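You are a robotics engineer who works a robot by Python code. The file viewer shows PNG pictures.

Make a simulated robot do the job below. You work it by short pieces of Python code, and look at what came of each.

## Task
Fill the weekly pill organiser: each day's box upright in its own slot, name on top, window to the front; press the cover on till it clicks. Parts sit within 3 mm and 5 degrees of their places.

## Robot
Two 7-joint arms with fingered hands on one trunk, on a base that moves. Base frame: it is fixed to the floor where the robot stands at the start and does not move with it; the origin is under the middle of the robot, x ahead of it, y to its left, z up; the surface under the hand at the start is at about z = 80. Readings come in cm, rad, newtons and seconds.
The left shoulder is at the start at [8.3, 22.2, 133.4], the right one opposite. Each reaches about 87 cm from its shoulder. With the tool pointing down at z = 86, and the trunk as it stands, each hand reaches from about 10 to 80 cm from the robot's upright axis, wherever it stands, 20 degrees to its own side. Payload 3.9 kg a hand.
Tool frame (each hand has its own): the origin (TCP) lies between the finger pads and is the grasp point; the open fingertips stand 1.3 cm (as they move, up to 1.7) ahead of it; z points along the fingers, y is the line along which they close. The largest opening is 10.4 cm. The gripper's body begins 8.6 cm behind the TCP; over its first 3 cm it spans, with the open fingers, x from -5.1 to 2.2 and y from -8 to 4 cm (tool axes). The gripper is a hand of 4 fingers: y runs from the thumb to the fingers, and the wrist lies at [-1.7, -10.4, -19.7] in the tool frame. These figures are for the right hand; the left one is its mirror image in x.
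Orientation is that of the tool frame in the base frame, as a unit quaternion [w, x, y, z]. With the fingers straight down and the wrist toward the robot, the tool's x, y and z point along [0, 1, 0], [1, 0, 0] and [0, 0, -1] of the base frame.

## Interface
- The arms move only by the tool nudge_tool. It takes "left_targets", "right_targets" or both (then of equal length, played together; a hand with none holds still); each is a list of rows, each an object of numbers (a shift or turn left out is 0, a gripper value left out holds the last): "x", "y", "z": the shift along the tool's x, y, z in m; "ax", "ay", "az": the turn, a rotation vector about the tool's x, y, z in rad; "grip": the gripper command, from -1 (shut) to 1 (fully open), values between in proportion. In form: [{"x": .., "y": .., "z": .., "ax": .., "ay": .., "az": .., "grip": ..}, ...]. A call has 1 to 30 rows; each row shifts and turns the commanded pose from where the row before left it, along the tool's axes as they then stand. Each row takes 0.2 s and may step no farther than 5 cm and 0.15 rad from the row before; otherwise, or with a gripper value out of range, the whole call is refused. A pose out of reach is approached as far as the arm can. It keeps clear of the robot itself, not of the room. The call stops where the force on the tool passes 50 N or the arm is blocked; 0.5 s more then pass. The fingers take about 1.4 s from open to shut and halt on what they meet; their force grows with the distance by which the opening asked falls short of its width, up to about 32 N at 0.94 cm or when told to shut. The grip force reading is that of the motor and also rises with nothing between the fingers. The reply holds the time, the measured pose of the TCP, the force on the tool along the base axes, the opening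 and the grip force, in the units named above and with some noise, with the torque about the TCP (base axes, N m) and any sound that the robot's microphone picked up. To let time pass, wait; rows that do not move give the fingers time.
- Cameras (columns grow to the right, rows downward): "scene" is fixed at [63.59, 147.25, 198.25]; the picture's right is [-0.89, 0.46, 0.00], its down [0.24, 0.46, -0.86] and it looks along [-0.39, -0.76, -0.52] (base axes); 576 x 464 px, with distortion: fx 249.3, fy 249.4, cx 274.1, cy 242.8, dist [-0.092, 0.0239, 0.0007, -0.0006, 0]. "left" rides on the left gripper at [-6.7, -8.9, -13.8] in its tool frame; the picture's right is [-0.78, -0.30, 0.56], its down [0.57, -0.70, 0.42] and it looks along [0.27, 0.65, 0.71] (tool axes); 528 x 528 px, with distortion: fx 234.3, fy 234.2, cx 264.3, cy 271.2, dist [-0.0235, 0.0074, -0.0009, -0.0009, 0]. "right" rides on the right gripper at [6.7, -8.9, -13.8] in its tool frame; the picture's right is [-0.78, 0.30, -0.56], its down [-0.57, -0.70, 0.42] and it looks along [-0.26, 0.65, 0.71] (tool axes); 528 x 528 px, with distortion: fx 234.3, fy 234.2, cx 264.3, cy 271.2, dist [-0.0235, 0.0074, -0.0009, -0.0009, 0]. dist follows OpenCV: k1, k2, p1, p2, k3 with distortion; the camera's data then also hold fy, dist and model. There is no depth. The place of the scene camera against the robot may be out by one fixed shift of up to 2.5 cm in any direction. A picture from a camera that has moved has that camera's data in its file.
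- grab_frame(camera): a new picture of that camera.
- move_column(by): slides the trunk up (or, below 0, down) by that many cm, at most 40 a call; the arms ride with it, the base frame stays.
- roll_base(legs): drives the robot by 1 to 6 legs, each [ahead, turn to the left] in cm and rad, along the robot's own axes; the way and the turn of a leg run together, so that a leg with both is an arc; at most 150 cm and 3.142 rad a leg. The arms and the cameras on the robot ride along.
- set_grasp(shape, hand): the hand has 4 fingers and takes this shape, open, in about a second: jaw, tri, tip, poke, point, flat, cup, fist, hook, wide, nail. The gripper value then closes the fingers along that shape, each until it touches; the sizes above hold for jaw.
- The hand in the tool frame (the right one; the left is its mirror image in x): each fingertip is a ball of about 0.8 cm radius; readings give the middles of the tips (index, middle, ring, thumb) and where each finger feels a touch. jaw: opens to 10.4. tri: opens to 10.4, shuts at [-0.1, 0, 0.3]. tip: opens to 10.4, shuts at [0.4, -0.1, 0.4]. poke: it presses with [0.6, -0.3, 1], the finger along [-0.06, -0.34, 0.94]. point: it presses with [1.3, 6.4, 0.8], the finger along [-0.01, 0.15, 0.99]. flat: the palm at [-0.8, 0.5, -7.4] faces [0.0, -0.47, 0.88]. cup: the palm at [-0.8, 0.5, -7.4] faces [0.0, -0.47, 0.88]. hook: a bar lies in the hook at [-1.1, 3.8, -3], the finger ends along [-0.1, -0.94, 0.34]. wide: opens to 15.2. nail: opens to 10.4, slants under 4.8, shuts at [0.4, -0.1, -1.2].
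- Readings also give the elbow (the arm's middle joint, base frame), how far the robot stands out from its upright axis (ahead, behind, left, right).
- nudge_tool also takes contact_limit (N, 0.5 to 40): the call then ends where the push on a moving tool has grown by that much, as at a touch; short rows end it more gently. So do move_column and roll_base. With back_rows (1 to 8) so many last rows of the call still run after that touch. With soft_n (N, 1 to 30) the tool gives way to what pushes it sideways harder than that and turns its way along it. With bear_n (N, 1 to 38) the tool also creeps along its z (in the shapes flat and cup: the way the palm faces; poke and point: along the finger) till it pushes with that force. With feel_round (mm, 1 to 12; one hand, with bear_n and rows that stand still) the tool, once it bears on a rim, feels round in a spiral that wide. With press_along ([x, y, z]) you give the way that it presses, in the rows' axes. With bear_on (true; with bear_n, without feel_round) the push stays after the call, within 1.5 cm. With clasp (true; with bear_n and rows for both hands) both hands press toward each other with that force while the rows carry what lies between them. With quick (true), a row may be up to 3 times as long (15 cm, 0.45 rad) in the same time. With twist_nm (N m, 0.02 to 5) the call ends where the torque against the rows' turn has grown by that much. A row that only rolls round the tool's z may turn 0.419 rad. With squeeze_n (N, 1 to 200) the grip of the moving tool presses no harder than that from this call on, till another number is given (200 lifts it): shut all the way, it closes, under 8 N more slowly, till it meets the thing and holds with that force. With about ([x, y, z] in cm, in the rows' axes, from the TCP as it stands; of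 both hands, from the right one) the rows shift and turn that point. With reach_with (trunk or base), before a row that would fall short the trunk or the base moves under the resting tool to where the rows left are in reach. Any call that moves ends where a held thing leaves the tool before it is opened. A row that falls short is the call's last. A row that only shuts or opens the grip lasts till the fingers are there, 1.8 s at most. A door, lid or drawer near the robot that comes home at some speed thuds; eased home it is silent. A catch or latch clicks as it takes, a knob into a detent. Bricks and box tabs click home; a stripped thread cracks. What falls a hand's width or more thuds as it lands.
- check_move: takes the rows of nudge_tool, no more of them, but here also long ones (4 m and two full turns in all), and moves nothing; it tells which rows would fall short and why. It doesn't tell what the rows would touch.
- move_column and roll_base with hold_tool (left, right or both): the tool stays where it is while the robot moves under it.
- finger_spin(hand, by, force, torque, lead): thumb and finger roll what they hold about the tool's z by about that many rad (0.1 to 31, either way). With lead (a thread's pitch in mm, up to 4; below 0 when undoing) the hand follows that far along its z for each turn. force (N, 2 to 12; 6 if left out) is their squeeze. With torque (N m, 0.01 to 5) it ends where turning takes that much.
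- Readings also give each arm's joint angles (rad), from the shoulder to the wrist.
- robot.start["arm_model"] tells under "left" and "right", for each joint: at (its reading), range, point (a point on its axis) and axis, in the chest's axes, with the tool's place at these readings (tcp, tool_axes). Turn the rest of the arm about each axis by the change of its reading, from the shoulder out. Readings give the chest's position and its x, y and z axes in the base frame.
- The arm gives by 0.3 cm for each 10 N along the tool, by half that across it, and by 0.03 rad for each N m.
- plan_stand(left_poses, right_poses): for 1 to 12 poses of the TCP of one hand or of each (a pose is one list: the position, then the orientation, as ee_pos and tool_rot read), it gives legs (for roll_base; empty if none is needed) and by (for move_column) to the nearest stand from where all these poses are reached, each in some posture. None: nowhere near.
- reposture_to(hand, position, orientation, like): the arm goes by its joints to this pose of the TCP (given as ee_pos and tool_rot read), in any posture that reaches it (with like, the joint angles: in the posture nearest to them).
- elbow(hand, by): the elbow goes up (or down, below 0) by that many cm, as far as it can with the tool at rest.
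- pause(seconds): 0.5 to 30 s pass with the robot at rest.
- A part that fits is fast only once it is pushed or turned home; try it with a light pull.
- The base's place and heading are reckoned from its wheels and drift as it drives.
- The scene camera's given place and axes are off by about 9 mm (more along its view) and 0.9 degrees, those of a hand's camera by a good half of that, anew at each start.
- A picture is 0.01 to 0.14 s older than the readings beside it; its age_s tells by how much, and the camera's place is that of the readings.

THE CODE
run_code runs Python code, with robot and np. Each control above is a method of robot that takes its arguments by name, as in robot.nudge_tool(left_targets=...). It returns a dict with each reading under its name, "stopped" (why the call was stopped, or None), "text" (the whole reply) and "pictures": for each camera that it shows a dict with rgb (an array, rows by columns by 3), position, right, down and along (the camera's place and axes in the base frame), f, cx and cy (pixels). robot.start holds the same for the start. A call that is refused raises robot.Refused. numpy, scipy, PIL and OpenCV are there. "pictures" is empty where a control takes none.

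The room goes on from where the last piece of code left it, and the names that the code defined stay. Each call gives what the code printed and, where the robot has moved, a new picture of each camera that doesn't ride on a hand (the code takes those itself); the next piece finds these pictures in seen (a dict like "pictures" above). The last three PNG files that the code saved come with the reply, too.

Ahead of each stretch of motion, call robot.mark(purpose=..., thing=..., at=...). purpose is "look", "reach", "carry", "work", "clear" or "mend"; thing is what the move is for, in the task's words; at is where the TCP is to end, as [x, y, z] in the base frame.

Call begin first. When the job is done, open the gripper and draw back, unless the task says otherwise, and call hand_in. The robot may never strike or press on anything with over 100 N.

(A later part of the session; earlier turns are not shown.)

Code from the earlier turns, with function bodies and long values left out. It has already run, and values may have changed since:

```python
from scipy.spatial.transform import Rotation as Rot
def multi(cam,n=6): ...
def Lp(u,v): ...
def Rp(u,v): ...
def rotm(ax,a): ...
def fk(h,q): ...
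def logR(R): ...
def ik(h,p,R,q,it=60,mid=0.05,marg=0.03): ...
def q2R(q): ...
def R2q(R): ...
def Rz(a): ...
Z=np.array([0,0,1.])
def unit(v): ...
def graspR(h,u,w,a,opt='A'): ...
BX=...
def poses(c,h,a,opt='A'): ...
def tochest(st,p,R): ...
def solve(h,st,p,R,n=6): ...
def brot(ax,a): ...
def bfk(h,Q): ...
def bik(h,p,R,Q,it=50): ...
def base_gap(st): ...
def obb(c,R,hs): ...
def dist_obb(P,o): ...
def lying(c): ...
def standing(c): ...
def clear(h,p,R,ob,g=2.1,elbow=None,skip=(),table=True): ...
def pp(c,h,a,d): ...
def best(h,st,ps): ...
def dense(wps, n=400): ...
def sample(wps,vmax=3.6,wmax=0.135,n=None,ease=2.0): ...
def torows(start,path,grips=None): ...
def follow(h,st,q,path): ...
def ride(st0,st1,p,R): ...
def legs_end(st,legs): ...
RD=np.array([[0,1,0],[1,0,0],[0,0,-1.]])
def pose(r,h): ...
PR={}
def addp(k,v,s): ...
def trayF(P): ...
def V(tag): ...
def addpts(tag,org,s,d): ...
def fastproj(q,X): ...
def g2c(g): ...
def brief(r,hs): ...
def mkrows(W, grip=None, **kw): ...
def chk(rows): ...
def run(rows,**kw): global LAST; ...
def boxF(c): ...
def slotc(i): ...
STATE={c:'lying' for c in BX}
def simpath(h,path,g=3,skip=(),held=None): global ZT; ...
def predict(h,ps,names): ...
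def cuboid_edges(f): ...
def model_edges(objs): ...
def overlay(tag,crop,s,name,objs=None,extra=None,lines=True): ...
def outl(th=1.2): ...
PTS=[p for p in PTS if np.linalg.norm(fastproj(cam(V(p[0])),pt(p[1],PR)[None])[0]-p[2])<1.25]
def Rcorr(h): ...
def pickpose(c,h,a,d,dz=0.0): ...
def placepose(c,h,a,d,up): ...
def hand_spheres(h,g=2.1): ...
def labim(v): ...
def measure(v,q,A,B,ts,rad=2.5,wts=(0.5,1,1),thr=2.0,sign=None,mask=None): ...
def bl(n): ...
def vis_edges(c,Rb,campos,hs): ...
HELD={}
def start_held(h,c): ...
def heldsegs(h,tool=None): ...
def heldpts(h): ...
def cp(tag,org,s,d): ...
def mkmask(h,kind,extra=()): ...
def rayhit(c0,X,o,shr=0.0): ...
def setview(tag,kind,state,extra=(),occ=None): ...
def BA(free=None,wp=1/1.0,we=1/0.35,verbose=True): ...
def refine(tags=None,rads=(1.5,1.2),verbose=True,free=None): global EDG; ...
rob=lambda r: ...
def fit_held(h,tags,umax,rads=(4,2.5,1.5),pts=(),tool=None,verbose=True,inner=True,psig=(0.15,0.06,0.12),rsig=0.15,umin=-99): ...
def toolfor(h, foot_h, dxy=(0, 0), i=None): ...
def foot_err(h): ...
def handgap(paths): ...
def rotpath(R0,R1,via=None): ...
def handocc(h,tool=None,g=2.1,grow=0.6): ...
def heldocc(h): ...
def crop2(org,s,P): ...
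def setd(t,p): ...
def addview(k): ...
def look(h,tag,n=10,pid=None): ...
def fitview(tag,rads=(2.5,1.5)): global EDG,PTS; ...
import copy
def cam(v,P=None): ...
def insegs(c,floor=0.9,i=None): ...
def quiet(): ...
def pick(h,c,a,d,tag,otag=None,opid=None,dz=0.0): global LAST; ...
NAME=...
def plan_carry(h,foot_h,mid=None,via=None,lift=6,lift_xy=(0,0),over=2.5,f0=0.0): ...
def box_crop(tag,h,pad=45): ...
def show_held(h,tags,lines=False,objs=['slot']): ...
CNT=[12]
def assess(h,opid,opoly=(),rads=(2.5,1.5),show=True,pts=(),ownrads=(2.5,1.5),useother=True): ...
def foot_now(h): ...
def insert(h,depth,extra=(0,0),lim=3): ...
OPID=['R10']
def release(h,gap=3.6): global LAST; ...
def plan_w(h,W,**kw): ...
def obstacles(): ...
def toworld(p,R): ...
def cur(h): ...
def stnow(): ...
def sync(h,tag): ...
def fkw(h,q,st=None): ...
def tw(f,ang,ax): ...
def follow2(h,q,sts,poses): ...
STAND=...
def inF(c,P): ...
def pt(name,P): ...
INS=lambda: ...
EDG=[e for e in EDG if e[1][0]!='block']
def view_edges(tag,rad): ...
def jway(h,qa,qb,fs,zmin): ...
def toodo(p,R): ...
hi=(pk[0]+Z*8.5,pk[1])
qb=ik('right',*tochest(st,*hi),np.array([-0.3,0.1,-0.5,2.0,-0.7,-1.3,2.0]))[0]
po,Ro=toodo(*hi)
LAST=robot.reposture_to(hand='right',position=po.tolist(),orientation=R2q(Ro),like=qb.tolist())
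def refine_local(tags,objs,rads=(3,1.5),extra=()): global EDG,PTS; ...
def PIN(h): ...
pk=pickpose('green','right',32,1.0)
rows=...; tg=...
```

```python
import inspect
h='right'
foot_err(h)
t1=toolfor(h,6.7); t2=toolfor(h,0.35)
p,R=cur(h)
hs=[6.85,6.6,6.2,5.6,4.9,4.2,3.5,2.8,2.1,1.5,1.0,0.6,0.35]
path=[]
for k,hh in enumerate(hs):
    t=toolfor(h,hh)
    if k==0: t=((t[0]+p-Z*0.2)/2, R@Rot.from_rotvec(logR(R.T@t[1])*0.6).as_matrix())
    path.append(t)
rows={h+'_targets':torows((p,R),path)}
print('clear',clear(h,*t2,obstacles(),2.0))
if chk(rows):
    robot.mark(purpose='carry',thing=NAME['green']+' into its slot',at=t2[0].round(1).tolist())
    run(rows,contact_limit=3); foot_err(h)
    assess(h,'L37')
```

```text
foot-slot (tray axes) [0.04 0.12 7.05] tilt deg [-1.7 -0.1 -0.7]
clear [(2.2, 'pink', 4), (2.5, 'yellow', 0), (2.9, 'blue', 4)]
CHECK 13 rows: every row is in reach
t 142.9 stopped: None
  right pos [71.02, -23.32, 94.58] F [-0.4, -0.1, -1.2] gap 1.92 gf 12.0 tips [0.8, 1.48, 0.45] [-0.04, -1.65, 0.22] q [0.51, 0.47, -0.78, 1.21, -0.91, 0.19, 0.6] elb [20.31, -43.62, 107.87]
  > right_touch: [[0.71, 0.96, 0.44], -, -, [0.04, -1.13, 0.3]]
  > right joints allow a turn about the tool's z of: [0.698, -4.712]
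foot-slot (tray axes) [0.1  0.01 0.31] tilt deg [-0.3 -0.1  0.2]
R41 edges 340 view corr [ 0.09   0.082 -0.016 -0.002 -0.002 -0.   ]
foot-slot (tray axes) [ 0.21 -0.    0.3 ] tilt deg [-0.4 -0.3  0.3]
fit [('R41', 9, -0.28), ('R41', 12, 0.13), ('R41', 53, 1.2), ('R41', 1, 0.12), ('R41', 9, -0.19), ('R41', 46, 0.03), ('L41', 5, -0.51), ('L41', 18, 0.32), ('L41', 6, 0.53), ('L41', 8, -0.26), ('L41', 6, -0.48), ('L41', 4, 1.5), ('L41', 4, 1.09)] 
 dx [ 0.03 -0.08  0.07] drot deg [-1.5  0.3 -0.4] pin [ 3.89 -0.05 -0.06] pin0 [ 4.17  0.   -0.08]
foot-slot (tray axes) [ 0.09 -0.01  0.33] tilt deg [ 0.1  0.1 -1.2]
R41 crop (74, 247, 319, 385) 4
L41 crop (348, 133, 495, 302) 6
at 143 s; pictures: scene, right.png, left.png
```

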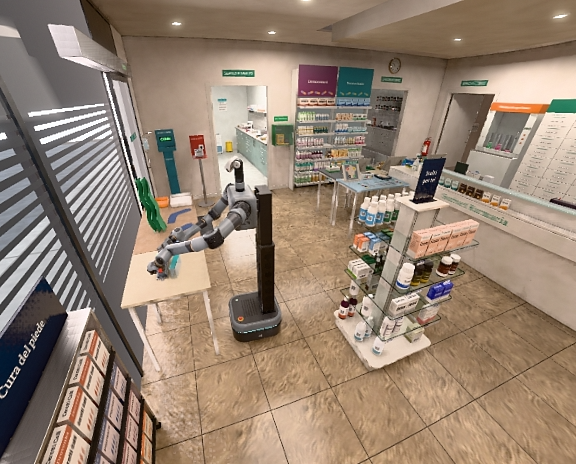

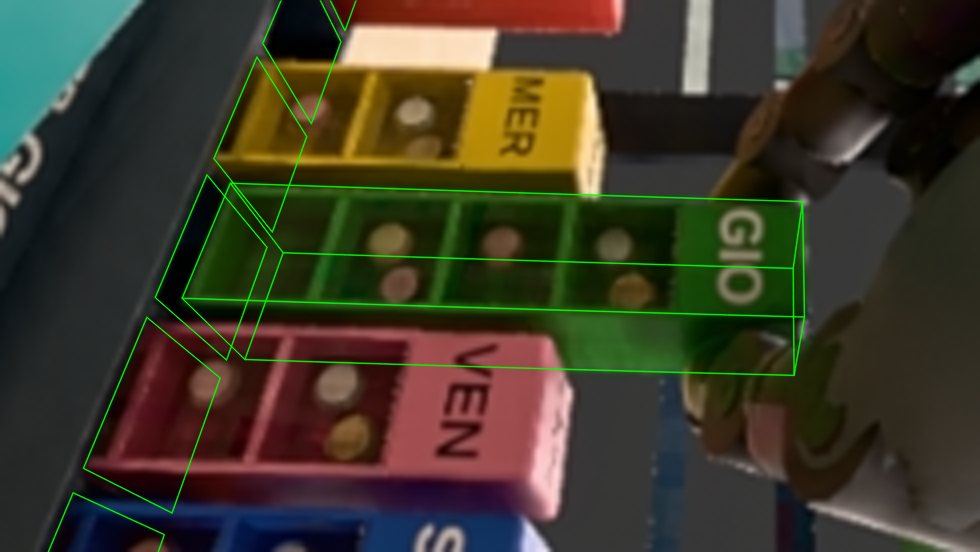

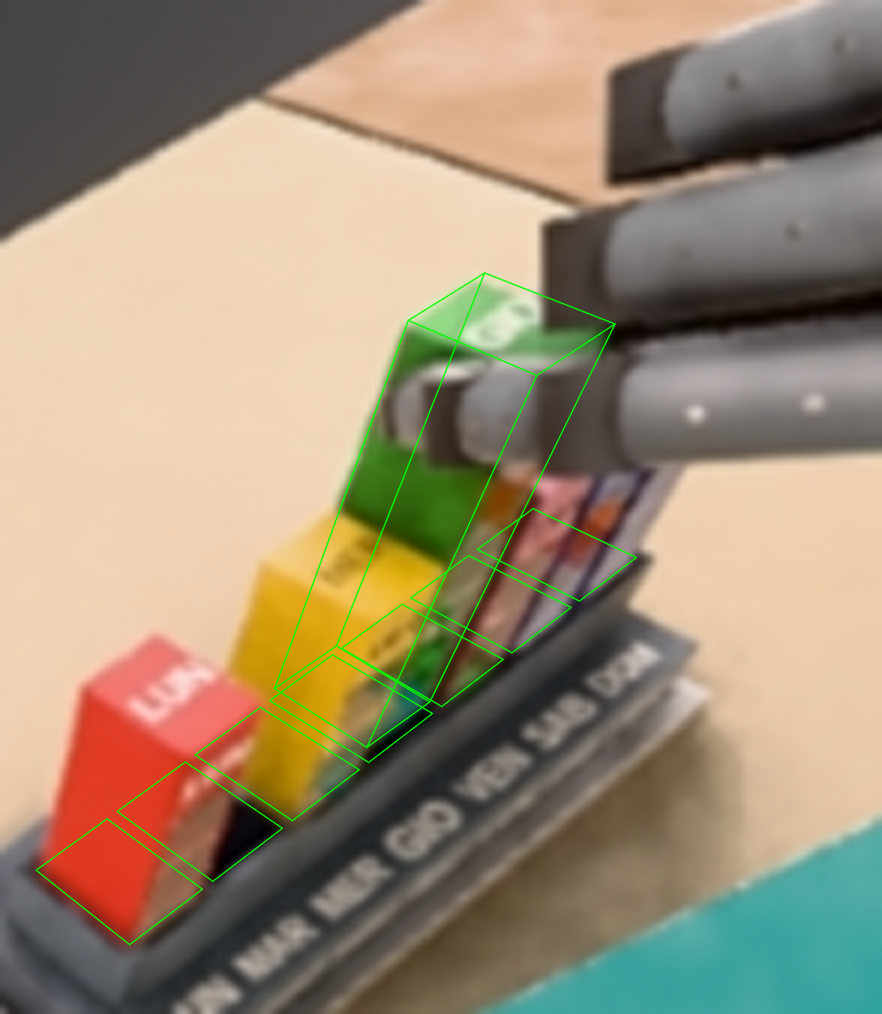

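```python
insert('right',1.6)
```

```text
end clearance [(0.2, 'pink', 4), (0.5, 'yellow', 0), (1.4, 'blue', 5)]
t 145.0 stopped: None
  right pos [70.87, -23.45, 92.64] F [0.2, -0.1, -0.5] gap 1.89 gf 12.3 tips [0.8, 1.48, 0.45] [-0.03, -1.68, 0.17] q [0.47, 0.41, -0.73, 1.16, -0.9, 0.22, 0.51] elb [20.16, -41.96, 106.65]
  > right_touch: [[0.74, 0.99, 0.4], -, -, [0.16, -1.06, 0.3]]
  > right joints allow a turn about the tool's z of: [0.524, -4.712]
foot-slot (tray axes) [-0.15 -0.15 -1.59] tilt deg [ 0.2  0.2 -1.3]
R42 crop (74, 247, 319, 385) 4
L42 crop (347, 148, 490, 312) 7
at 145 s; pictures: scene, right.png, left.png
```

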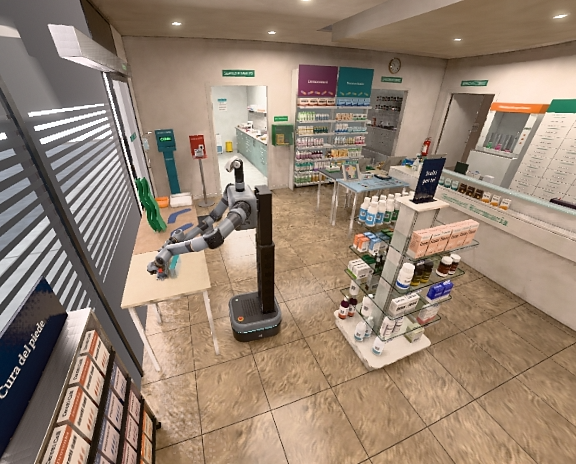

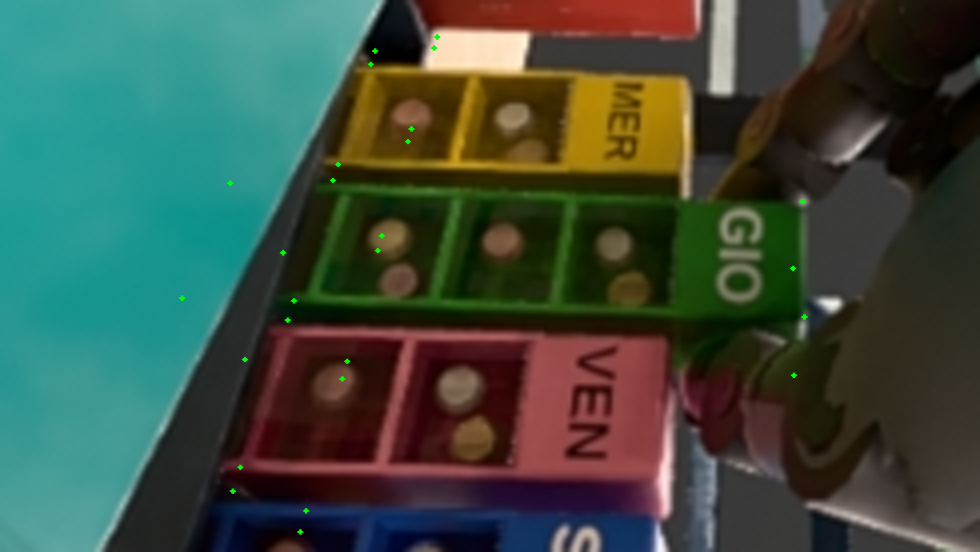

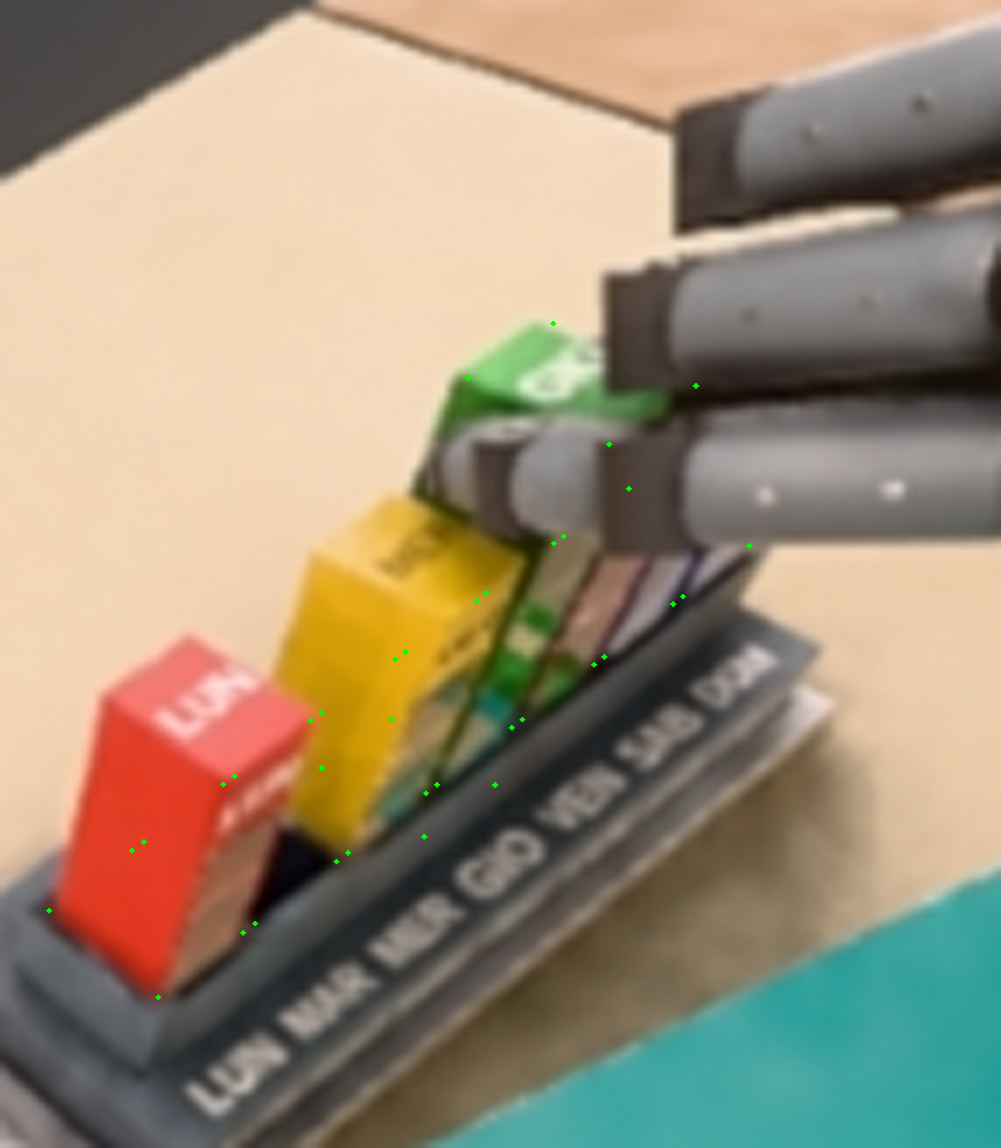

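```python
release('right',3.4)
CNT[0]+=1; n=CNT[0]; look('right','R%d'%n,4); look('left','L%d'%n,4,pid='L37'); sync('right','R%d'%n)
print(n)
```

```text
t 146.7 stopped: None
  right pos [70.8, -23.44, 92.91] F [0.2, 0.8, 3.1] gap 3.75 gf 0.1 tips [0.92, 2.34, 0.42] [-0.13, -2.87, 0.31] q [0.48, 0.41, -0.73, 1.16, -0.9, 0.22, 0.51] elb [19.73, -42.25, 106.85]
  > left_mean force: [-0.01, 0.09, -0.11]
  > right_mean force: [0.06, 0.46, 1.15]
  > right_touch: [-, -, -, [0.23, -3.3, 1.27]]
  > right joints allow a turn about the tool's z of: [0.524, -4.712]
43
at 147 s; pictures: scene
```

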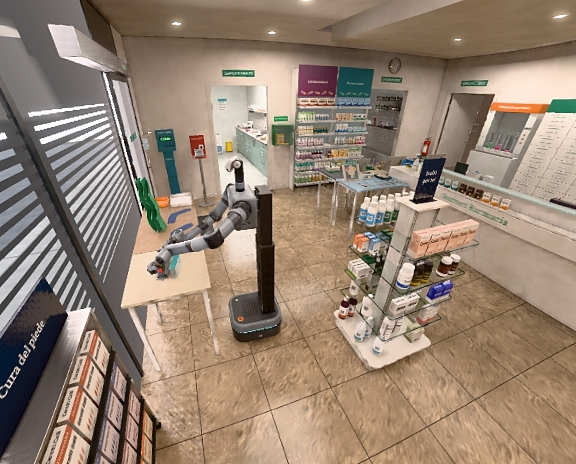

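```python
overlay('R43',(60,200,330,420),4,'a.png',objs=[],extra=insegs('green'))
overlay('L43',(330,120,528,330),5,'b.png',objs=[],extra=insegs('green'))
```

```text
at 147 s; pictures: a.png, b.png
```

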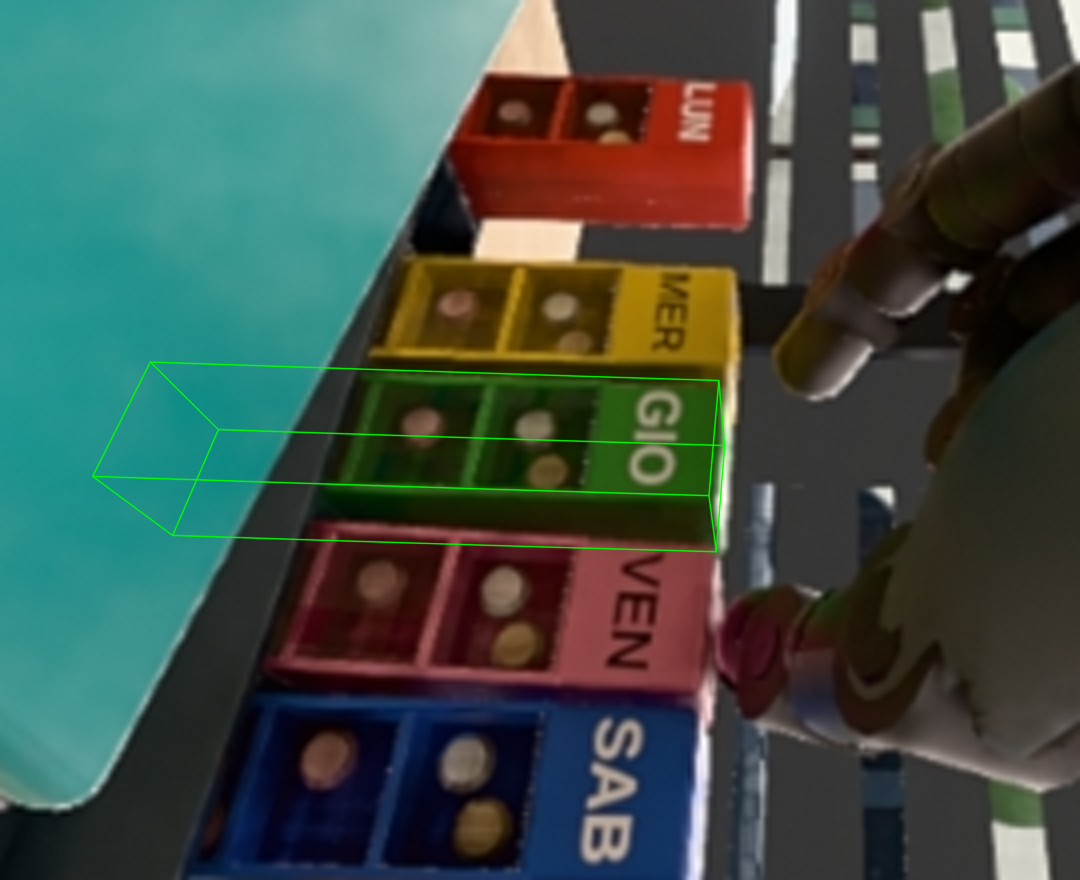

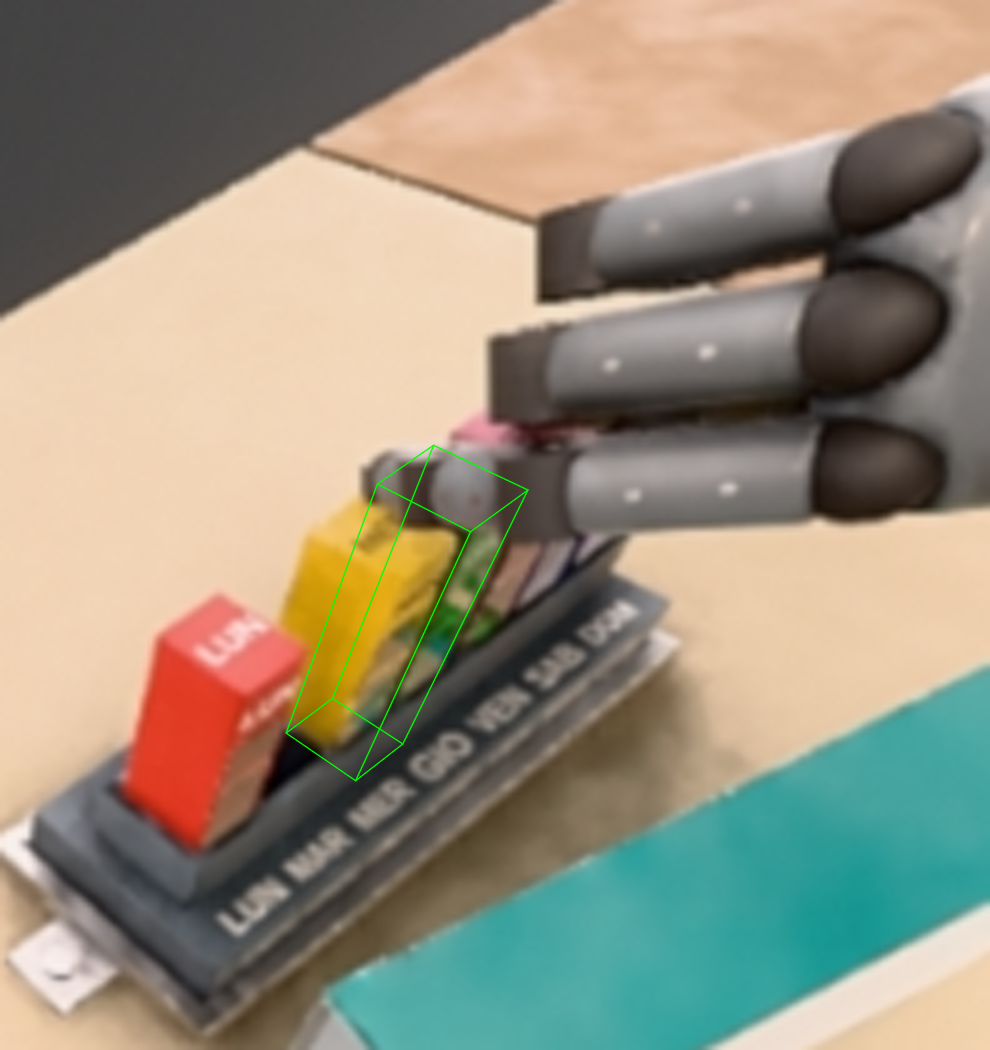

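```python
h='right'; p0,R0=cur(h)
pk=pickpose('orange',h,32,1.05); print(pk[0].round(2),pk[1].round(2), R0.round(2))
print(best(h,stnow(),pk))
rp=rotpath(R0,pk[1],RD); print('rot',np.linalg.norm(logR(R0.T@pk[1])), rp(.5).round(2))
for mid in [(58,-35,101),(60,-38,100),(55,-34,100)]:
    W=[(p0+[-0.2,0,4.5],rp(.01)),(np.array(mid,float),rp(.5)),(pk[0]+Z*11,rp(.95)),(pk[0]+Z*8.5,pk[1])]
    rows,paths=mkrows({h:W},vmax=3.8,wmax=0.146,grip={h:{4:g2c(4.4)}}); simpath(h,paths[h],4.4); handgap(paths); chk(rows)
```

```text
[ 43.24 -45.36  81.44] [[ 0.82 -0.24  0.53]
 [-0.26 -0.97 -0.04]
 [ 0.52 -0.1  -0.85]] [[-0.47  0.23  0.85]
 [ 0.36  0.93 -0.05]
 [-0.8   0.28 -0.52]]
(np.float64(0.4451622748715677), array([-0.28356826,  0.04373227, -0.29824533,  1.72281036, -0.74712736,
       -1.19718812,  2.20936748]), array([ 7.67302224e-02, -2.94533964e+01,  1.01406944e+02]))
rot 3.0114307909275575 [[ 0.4   0.62  0.68]
 [ 0.92 -0.3  -0.26]
 [ 0.04  0.73 -0.69]]
right sim worst margin (np.float64(0.42), 2, 22) err 0.01 q [-0.3  0.  -0.3  2.  -0.7 -1.4  2. ] elbow [  0. -29. 101.] clear ((0.9, 'pink', 4), 0)
hand gap 17.0 at 1
CHECK 24 rows: every row is in reach
right sim worst margin (np.float64(0.38), 2, 9) err 0.01 q [-0.3  0.  -0.3  2.  -0.7 -1.4  2. ] elbow [  0. -29. 101.] clear ((0.9, 'pink', 4), 0)
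hand gap 17.0 at 1
CHECK 24 rows: every row is in reach
right sim worst margin (np.float64(0.42), 2, 22) err 0.01 q [-0.3  0.  -0.3  2.  -0.7 -1.4  2. ] elbow [  0. -29. 101.] clear ((0.9, 'pink', 4), 0)
hand gap 17.0 at 1
CHECK 24 rows: every row is in reach
at 147 s; pictures: scene
```

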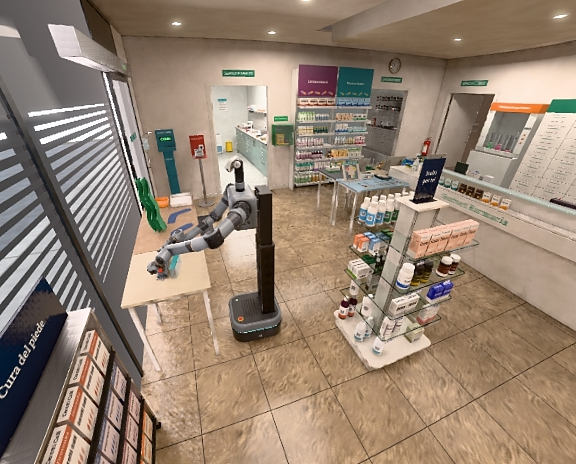

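```python
W=[(p0+[-0.2,0,4.5],rp(.01)),(np.array((58,-35,101.)),rp(.5)),(pk[0]+Z*11,rp(.95)),(pk[0]+Z*8.5,pk[1])]
rows,paths=mkrows({h:W},vmax=3.8,wmax=0.146,grip={h:{4:g2c(4.4)}})
Q,E,_,_=follow(h,stnow(),np.array(LAST[h+'_joint angles']),paths[h]); ob=obstacles()
cl=[clear(h,*ps,ob,4.4,e)[0] for ps,e in zip(paths[h],E)]; print(cl)
if min(c[0] for c in cl[2:])>2.5:
    robot.mark(purpose='reach',thing=NAME['orange'],at=pk[0].round(1).tolist())
    run(rows)
    look(h,'R44'); setview('R44','mid',STATE)
    try: fitview('R44')
    except Exception as e: print(e)
    sync(h,'R44')
    overlay('R44',(0,0,528,528),2,'a.png')
```

```text
[(0.9, 'pink', 4), (3.2, 'pink', 4), (5.4, 'blue', 4), (6.1, 'blue', 4), (6.7, 'blue', 4), (7.3, 'blue', 4), (8.0, 'purple', 4), (8.8, 'purple', 4), (9.0, 'table', 0), (9.0, 'table', 0), (9.0, 'table', 0), (9.0, 'table', 0), (9.0, 'table', 0), (9.0, 'table', 0), (9.0, 'table', 0), (9.0, 'table', 0), (9.0, 'table', 0), (9.0, 'table', 0), (9.0, 'table', 0), (9.0, 'table', 0), (9.0, 'table', 0), (8.6, 'orange', 4), (7.2, 'orange', 0), (6.6, 'orange', 0)]
t 152.0 stopped: None
  right pos [43.63, -45.37, 89.62] F [0.3, -0.5, -0.8] gap 4.48 gf 0.2 tips [0.91, 2.89, 0.39] [0.02, -3.21, 0.27] q [-0.24, 0.23, -0.4, 1.99, -0.59, -1.48, 2.18] elb [0.31, -34.89, 101.93]
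  > right joints allow a turn about the tool's z of: [0.873, -1.745]
R44 edges 61 view corr [ 0.044  0.114 -0.009  0.002 -0.001  0.002]
at 152 s; pictures: scene, a.png
```

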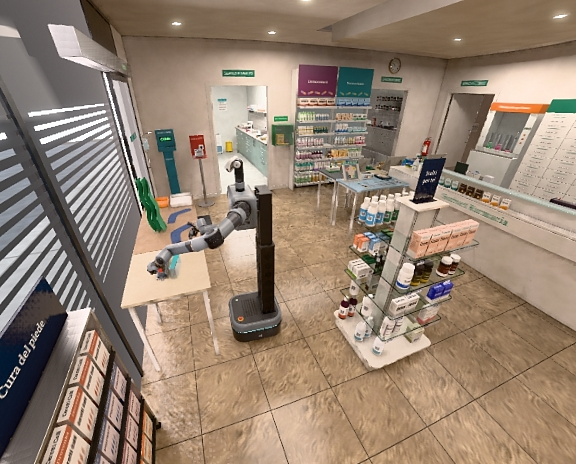

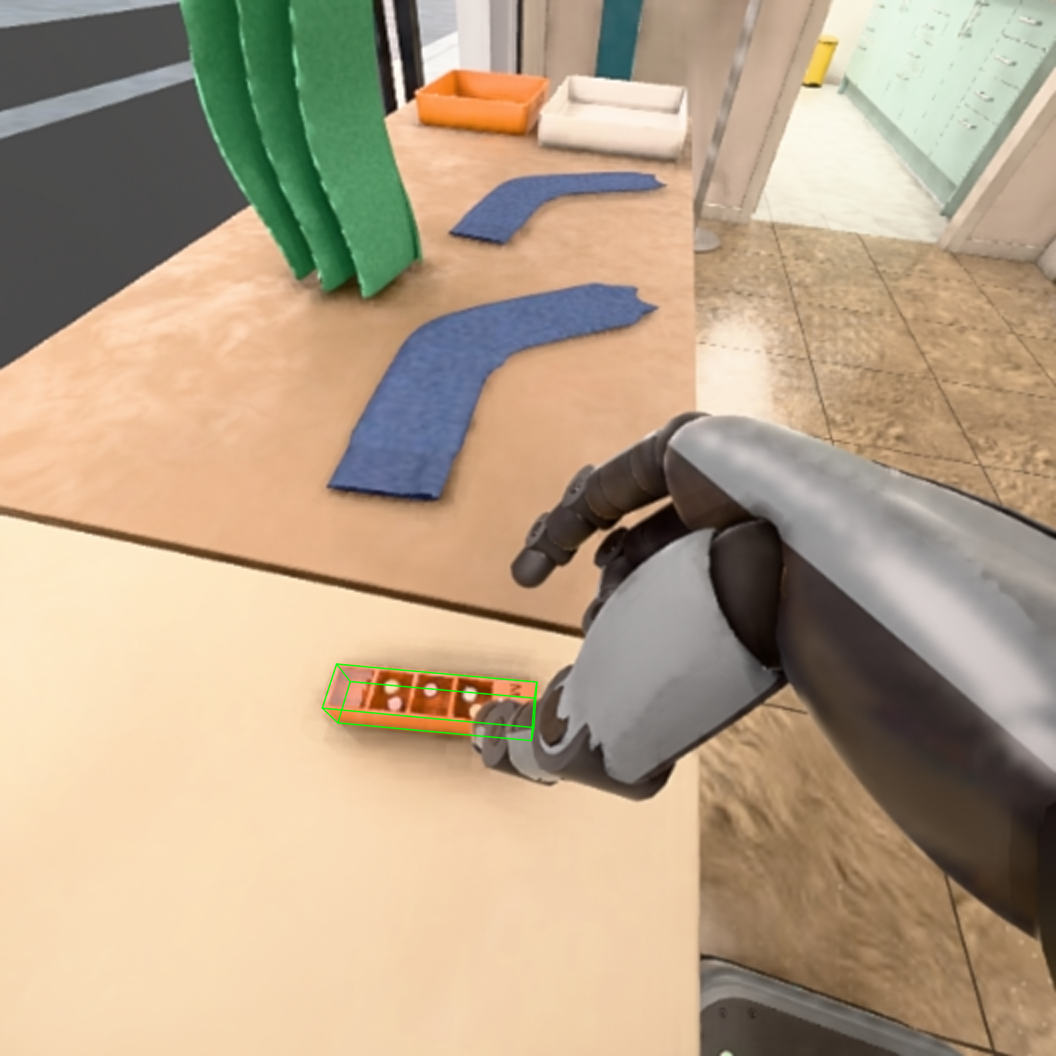

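```python
print([round(PR['orange'+k],3) for k in 'xya'])
refine_local(['R44'],['orange']); sync('right','R44')
overlay('R44',(150,310,290,390),7,'a.png')
print(cur('right')[0].round(2), pickpose('orange','right',32,1.05)[0].round(2))
```

```text
[47.693, -45.355, 3.128]
{'R44': [0.042, 0.112, -0.01, 0.002, -0.001, 0.002]} {'orange': [47.693, -45.357, 3.127]} {}
[ 43.25 -45.33  89.66] [ 43.24 -45.35  81.44]
at 152 s; pictures: a.png
```

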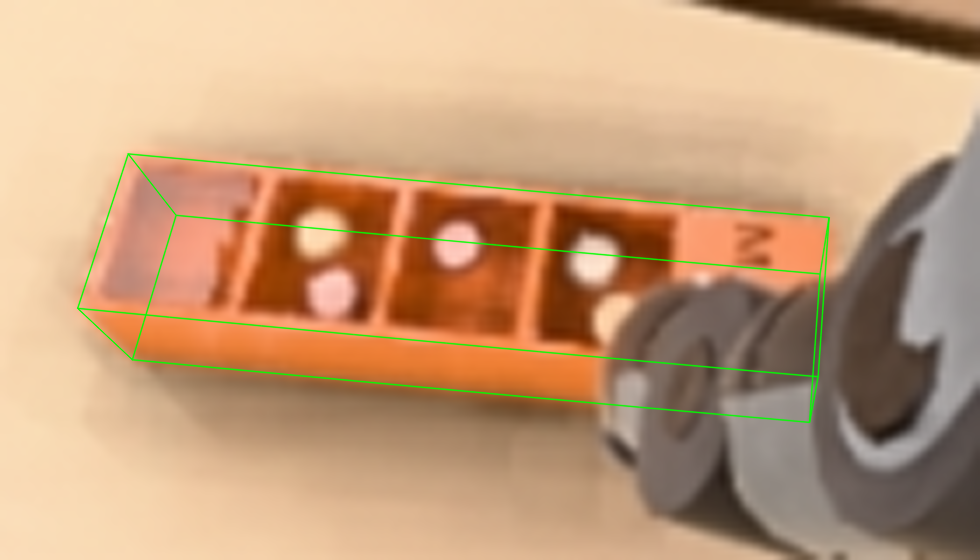

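```python
ok=pick('right','orange',32,1.0,'R45'); print(ok)
if ok:
    Hd=HELD['right']; R_before=Hd['R'].copy(); c_before=Hd['c'].copy(); print('pin',Hd['pin'].round(2))
    fit_held('right',['R45'],99,rads=(4,2.5,1.5))
    show_held('right',['R45'],True)
```

```text
right sim worst margin (np.float64(0.45), 2, 4) err 0.0 q [-0.3  0.  -0.3  1.7 -0.7 -1.2  2.2] elbow [  0. -30. 101.] clear ((2.1, 'table', 12), 6)
t 155.8 stopped: None
  right pos [43.56, -45.35, 81.59] F [0.8, 0.5, -0.6] gap 4.48 gf 0.0 tips [0.91, 2.89, 0.39] [0.02, -3.21, 0.27] q [-0.25, 0.22, -0.42, 1.75, -0.63, -1.3, 2.34] elb [0.25, -34.38, 101.94]
  > right joints allow a turn about the tool's z of: [1.047, -3.84]
t 157.7 stopped: None
  right pos [43.55, -45.35, 81.59] F [0.0, 0.6, -0.1] gap 1.97 gf 12.3 tips [0.81, 1.32, 0.24] [-0.07, -1.83, 0.22] q [-0.25, 0.22, -0.42, 1.75, -0.63, -1.3, 2.34] elb [0.25, -34.38, 101.94]
  > left_mean force: [0.16, 0.07, 0.0]
  > right_mean force: [0.18, 0.08, 0.29]
  > right_touch: [[0.63, 0.85, 0.28], -, -, [0.16, -1.25, 0.2]]
  > right joints allow a turn about the tool's z of: [1.047, -3.84]
R45 edges 0 view corr [0. 0. 0. 0. 0. 0.]
True
pin [4.11 0.   0.23]
fit [('R45', 40, -0.01), ('R45', 12, 0.0), ('R45', 47, 0.09), ('R45', 8, -0.03), ('R45', 9, 0.0), ('R45', 56, 0.04)] 
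 dx [ 0.22 -0.    0.02] drot deg [ 3.1 -0.3  1.9] pin [3.89 0.01 0.2 ] pin0 [4.11 0.   0.23]
R45 crop (75, 249, 319, 388) 4
at 158 s; pictures: scene, right.png
```

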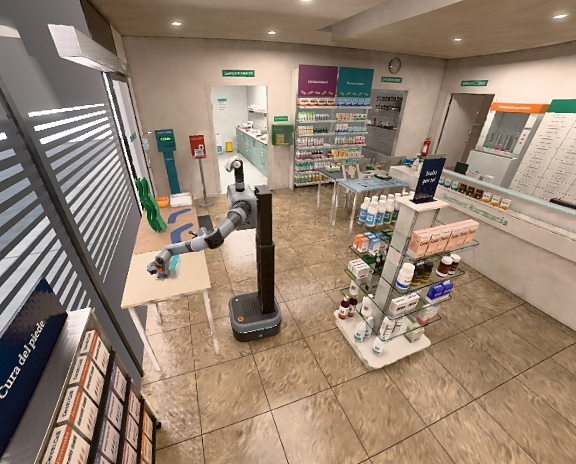

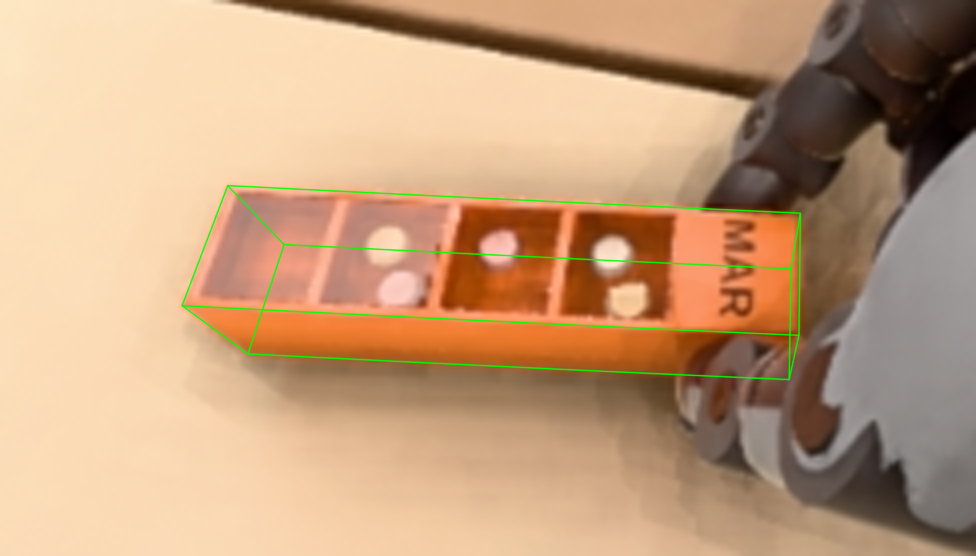

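```python
h='right'; Hd=HELD[h]
w=logR(R_before.T@Hd['R']); Rn=R_before@Rot.from_rotvec(w*0.55).as_matrix(); Hd['c']=Hd['pinT']-Rn@Hd['pin']; Hd['R']=Rn
p0,R0=cur(h); tg=toolfor(h,7.0); rp=rotpath(R0,tg[1],RD); o,Rt=trayF(PR); print(tg[0].round(2))
W=[(p0+[0.5,0,7],rp(.02)),(np.array((56,-34,100.5)),rp(.5)),(tg[0]+Z*1.2-1.5*Rt[:,0],rp(.96)),tg]
rows,paths,ok=plan_w(h,W)
```

```text
[ 71.19 -17.92 101.21]
right sim worst margin (np.float64(0.48), 2, 2) err 0.0 q [ 0.8  0.6 -1.2  1.5 -0.4 -0.2  0.5] elbow [ 25. -47. 115.] clear ((2.9, 'table', 12), 0) held (1.1, 'red', 24)
hand gap 12.3 at 24
dist [17.3, 17.2, 16.9, 15.8, 14.2, 12.6, 11.1, 9.7, 8.4, 7.3, 6.3, 5.6, 5.2, 5.0, 4.9, 4.8, 4.6, 4.5, 4.3, 3.7, 2.9, 2.3, 2.2, 1.3, 1.1]
CHECK 25 rows: every row is in reach
at 158 s; pictures: scene
```

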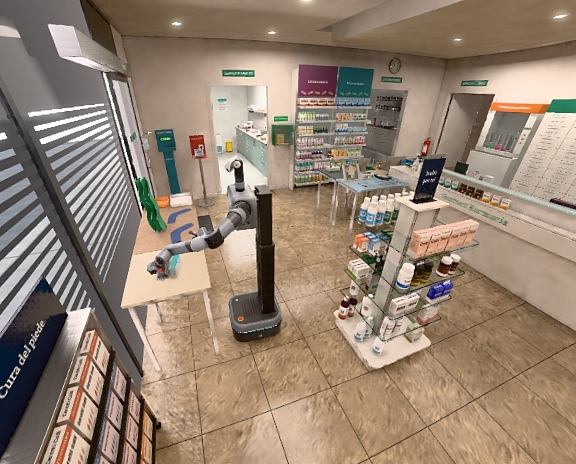

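```python
robot.mark(purpose='carry',thing=NAME['orange'],at=tg[0].round(1).tolist())
run(rows)
if not LAST['stopped']: assess(h,'L37',rads=(4,2.5,1.5))
```

```text
t 163.2 stopped: None
  right pos [71.52, -17.99, 101.06] F [-0.2, -0.4, -0.4] gap 1.92 gf 11.9 tips [0.86, 1.33, 0.36] [0.05, -1.87, 0.22] q [0.9, 0.67, -1.28, 1.4, -0.71, -0.19, 0.89] elb [26.8, -47.66, 117.22]
  > right_touch: [[0.66, 0.85, 0.41], -, -, [0.2, -1.33, 0.16]]
  > right joints allow a turn about the tool's z of: [0.524, -2.443]
R44 edges 136 view corr [-0.047  0.042  0.12   0.     0.     0.001]
foot-slot (tray axes) [-0.17 -0.05  6.83] tilt deg [-0.2  0.2  0.3]
fit [('R44', 41, -0.52), ('R44', 12, 0.06), ('R44', 36, 1.32), ('R44', 8, 0.15), ('R44', 53, -0.86), ('L44', 6, -0.01), ('L44', 27, 0.26), ('L44', 8, 0.37), ('L44', 2, 0.03), ('L44', 32, 0.12), ('L44', 15, -1.29), ('L44', 5, 0.43), ('L44', 4, -0.9)] 
 dx [-0.25  0.19 -0.29] drot deg [-2.3 -0.5 -0.7] pin [ 4.04 -0.18  0.48] pin0 [4.11 0.   0.23]
foot-slot (tray axes) [0.19 0.24 6.58] tilt deg [ 0.5 -0.3 -2. ]
R44 crop (75, 246, 316, 388) 4
L44 crop (329, 93, 487, 289) 5
at 163 s; pictures: scene, right.png, left.png
```

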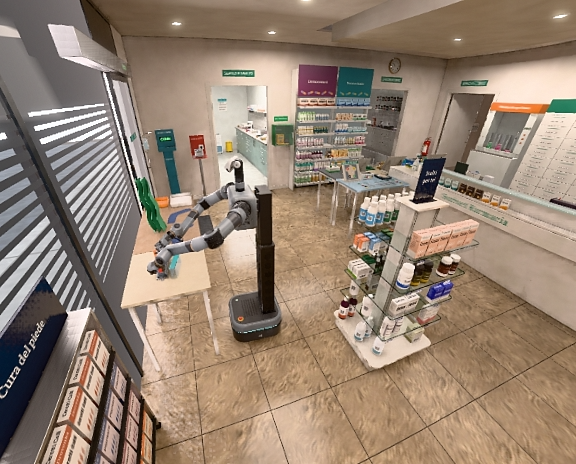

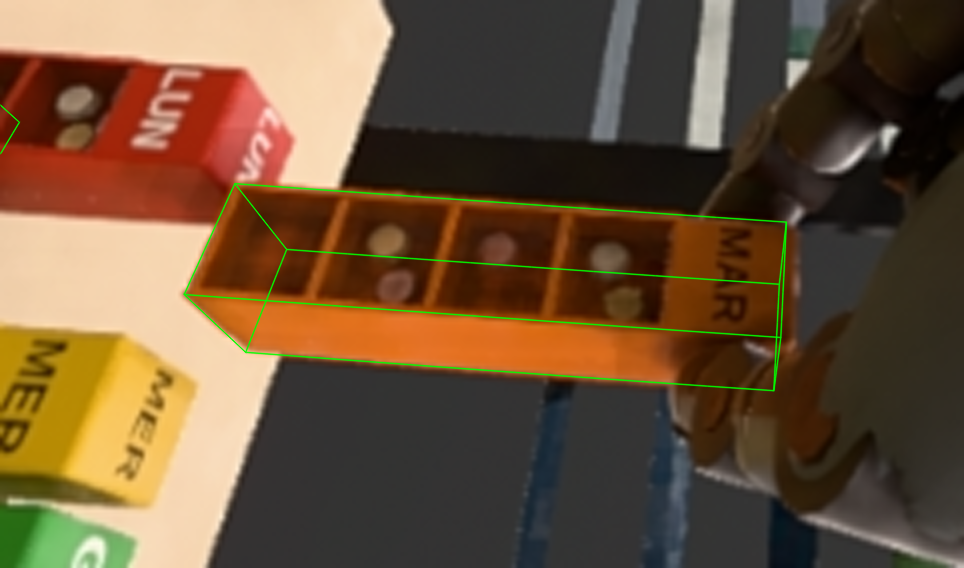

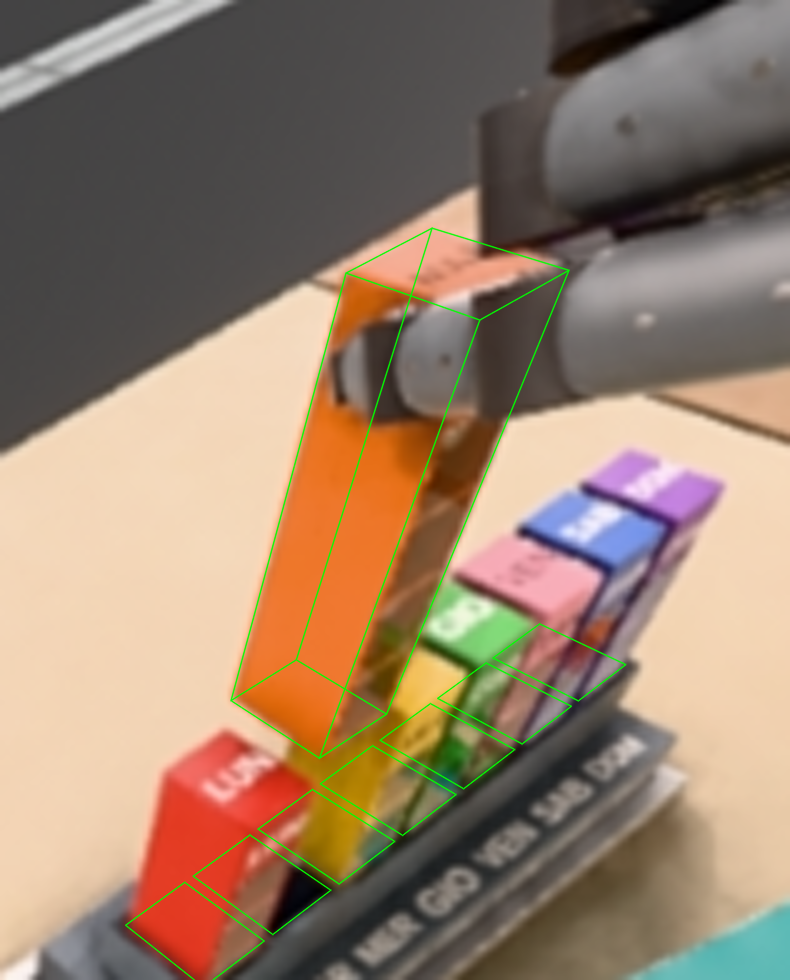

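```python
CNT[0]=45
Hd=HELD['right']; Hd['pin0']=np.array([3.9,0,0.2]); Hd['R']=Rn.copy(); Hd['c']=Hd['pinT']-Rn@Hd['pin0']; Hd['pin']=Hd['pin0'].copy()
assess('right','L37',rads=(4,2.5,1.5))
```

```text
R46 edges 135 view corr [-0.096  0.025  0.154 -0.     0.001  0.001]
foot-slot (tray axes) [-0.22 -0.06  6.74] tilt deg [-0.3  0.2  0.3]
fit [('R46', 40, -0.16), ('R46', 12, 0.17), ('R46', 49, 1.08), ('R46', 8, -0.01), ('R46', 9, 0.15), ('R46', 46, -0.18), ('L46', 1, 1.84), ('L46', 9, -0.13), ('L46', 1, 0.03), ('L46', 3, -0.2), ('L46', 1, 0.06), ('L46', 1, -0.18)] 
 dx [0.05 0.03 0.1 ] drot deg [-2.9 -1.  -0.9] pin [ 3.85 -0.02  0.1 ] pin0 [3.9 0.  0.2]
foot-slot (tray axes) [-0.15  0.1   6.79] tilt deg [ 0.7 -0.8 -2.7]
R46 crop (75, 245, 318, 388) 4
L46 crop (333, 91, 495, 288) 5
at 163 s; pictures: right.png, left.png
```

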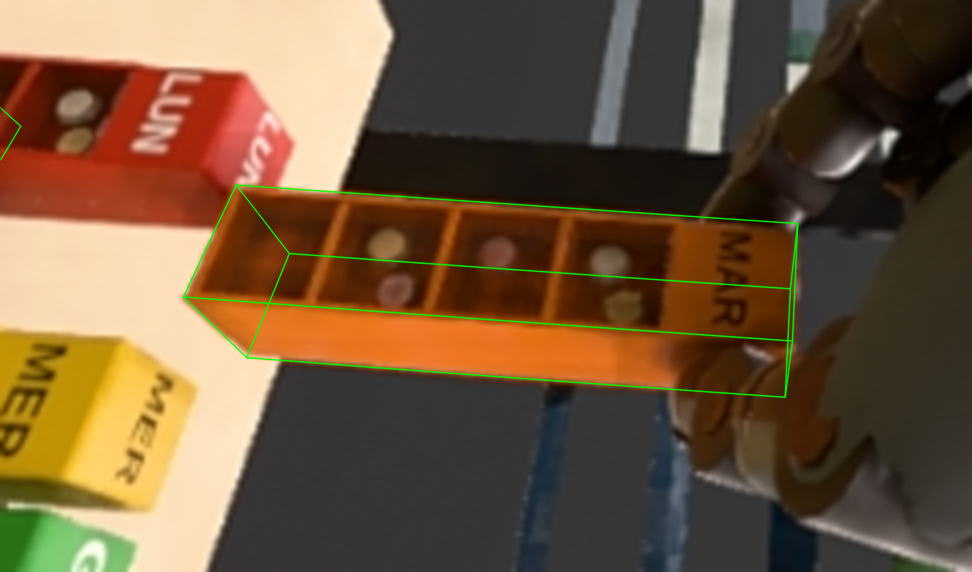

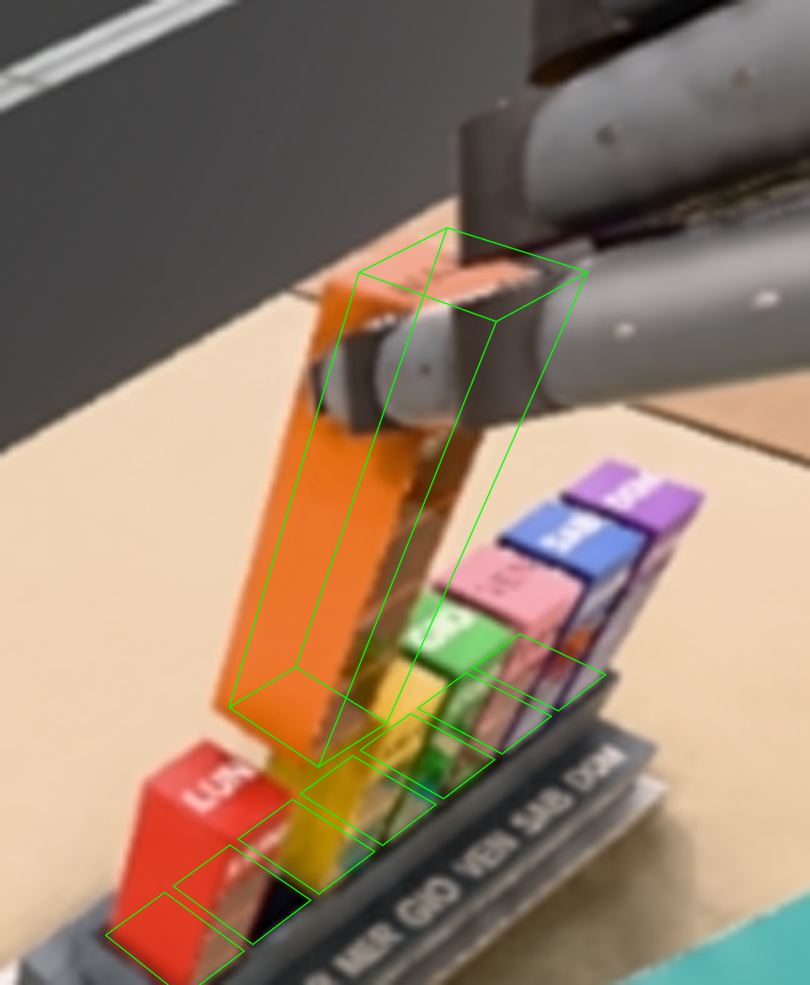

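```python
ex=[s for c in BX if STATE[c]=='in' for s in insegs(c)]
overlay('R46',(0,180,200,528),4,'a.png',objs=['slot','block','cover','plinth'],extra=ex)
overlay('L46',(310,160,528,350),5,'b.png',objs=['block','cover','plinth'],extra=ex)
print(LAST['left_ee_pos'], V('L37')['p']['position'], V('L46')['p']['position'])
```

```text
[72.67, 0.29, 96.99] [ 64.57   3.77 112.33] [ 64.6    3.79 112.3 ]
at 163 s; pictures: a.png, b.png
```

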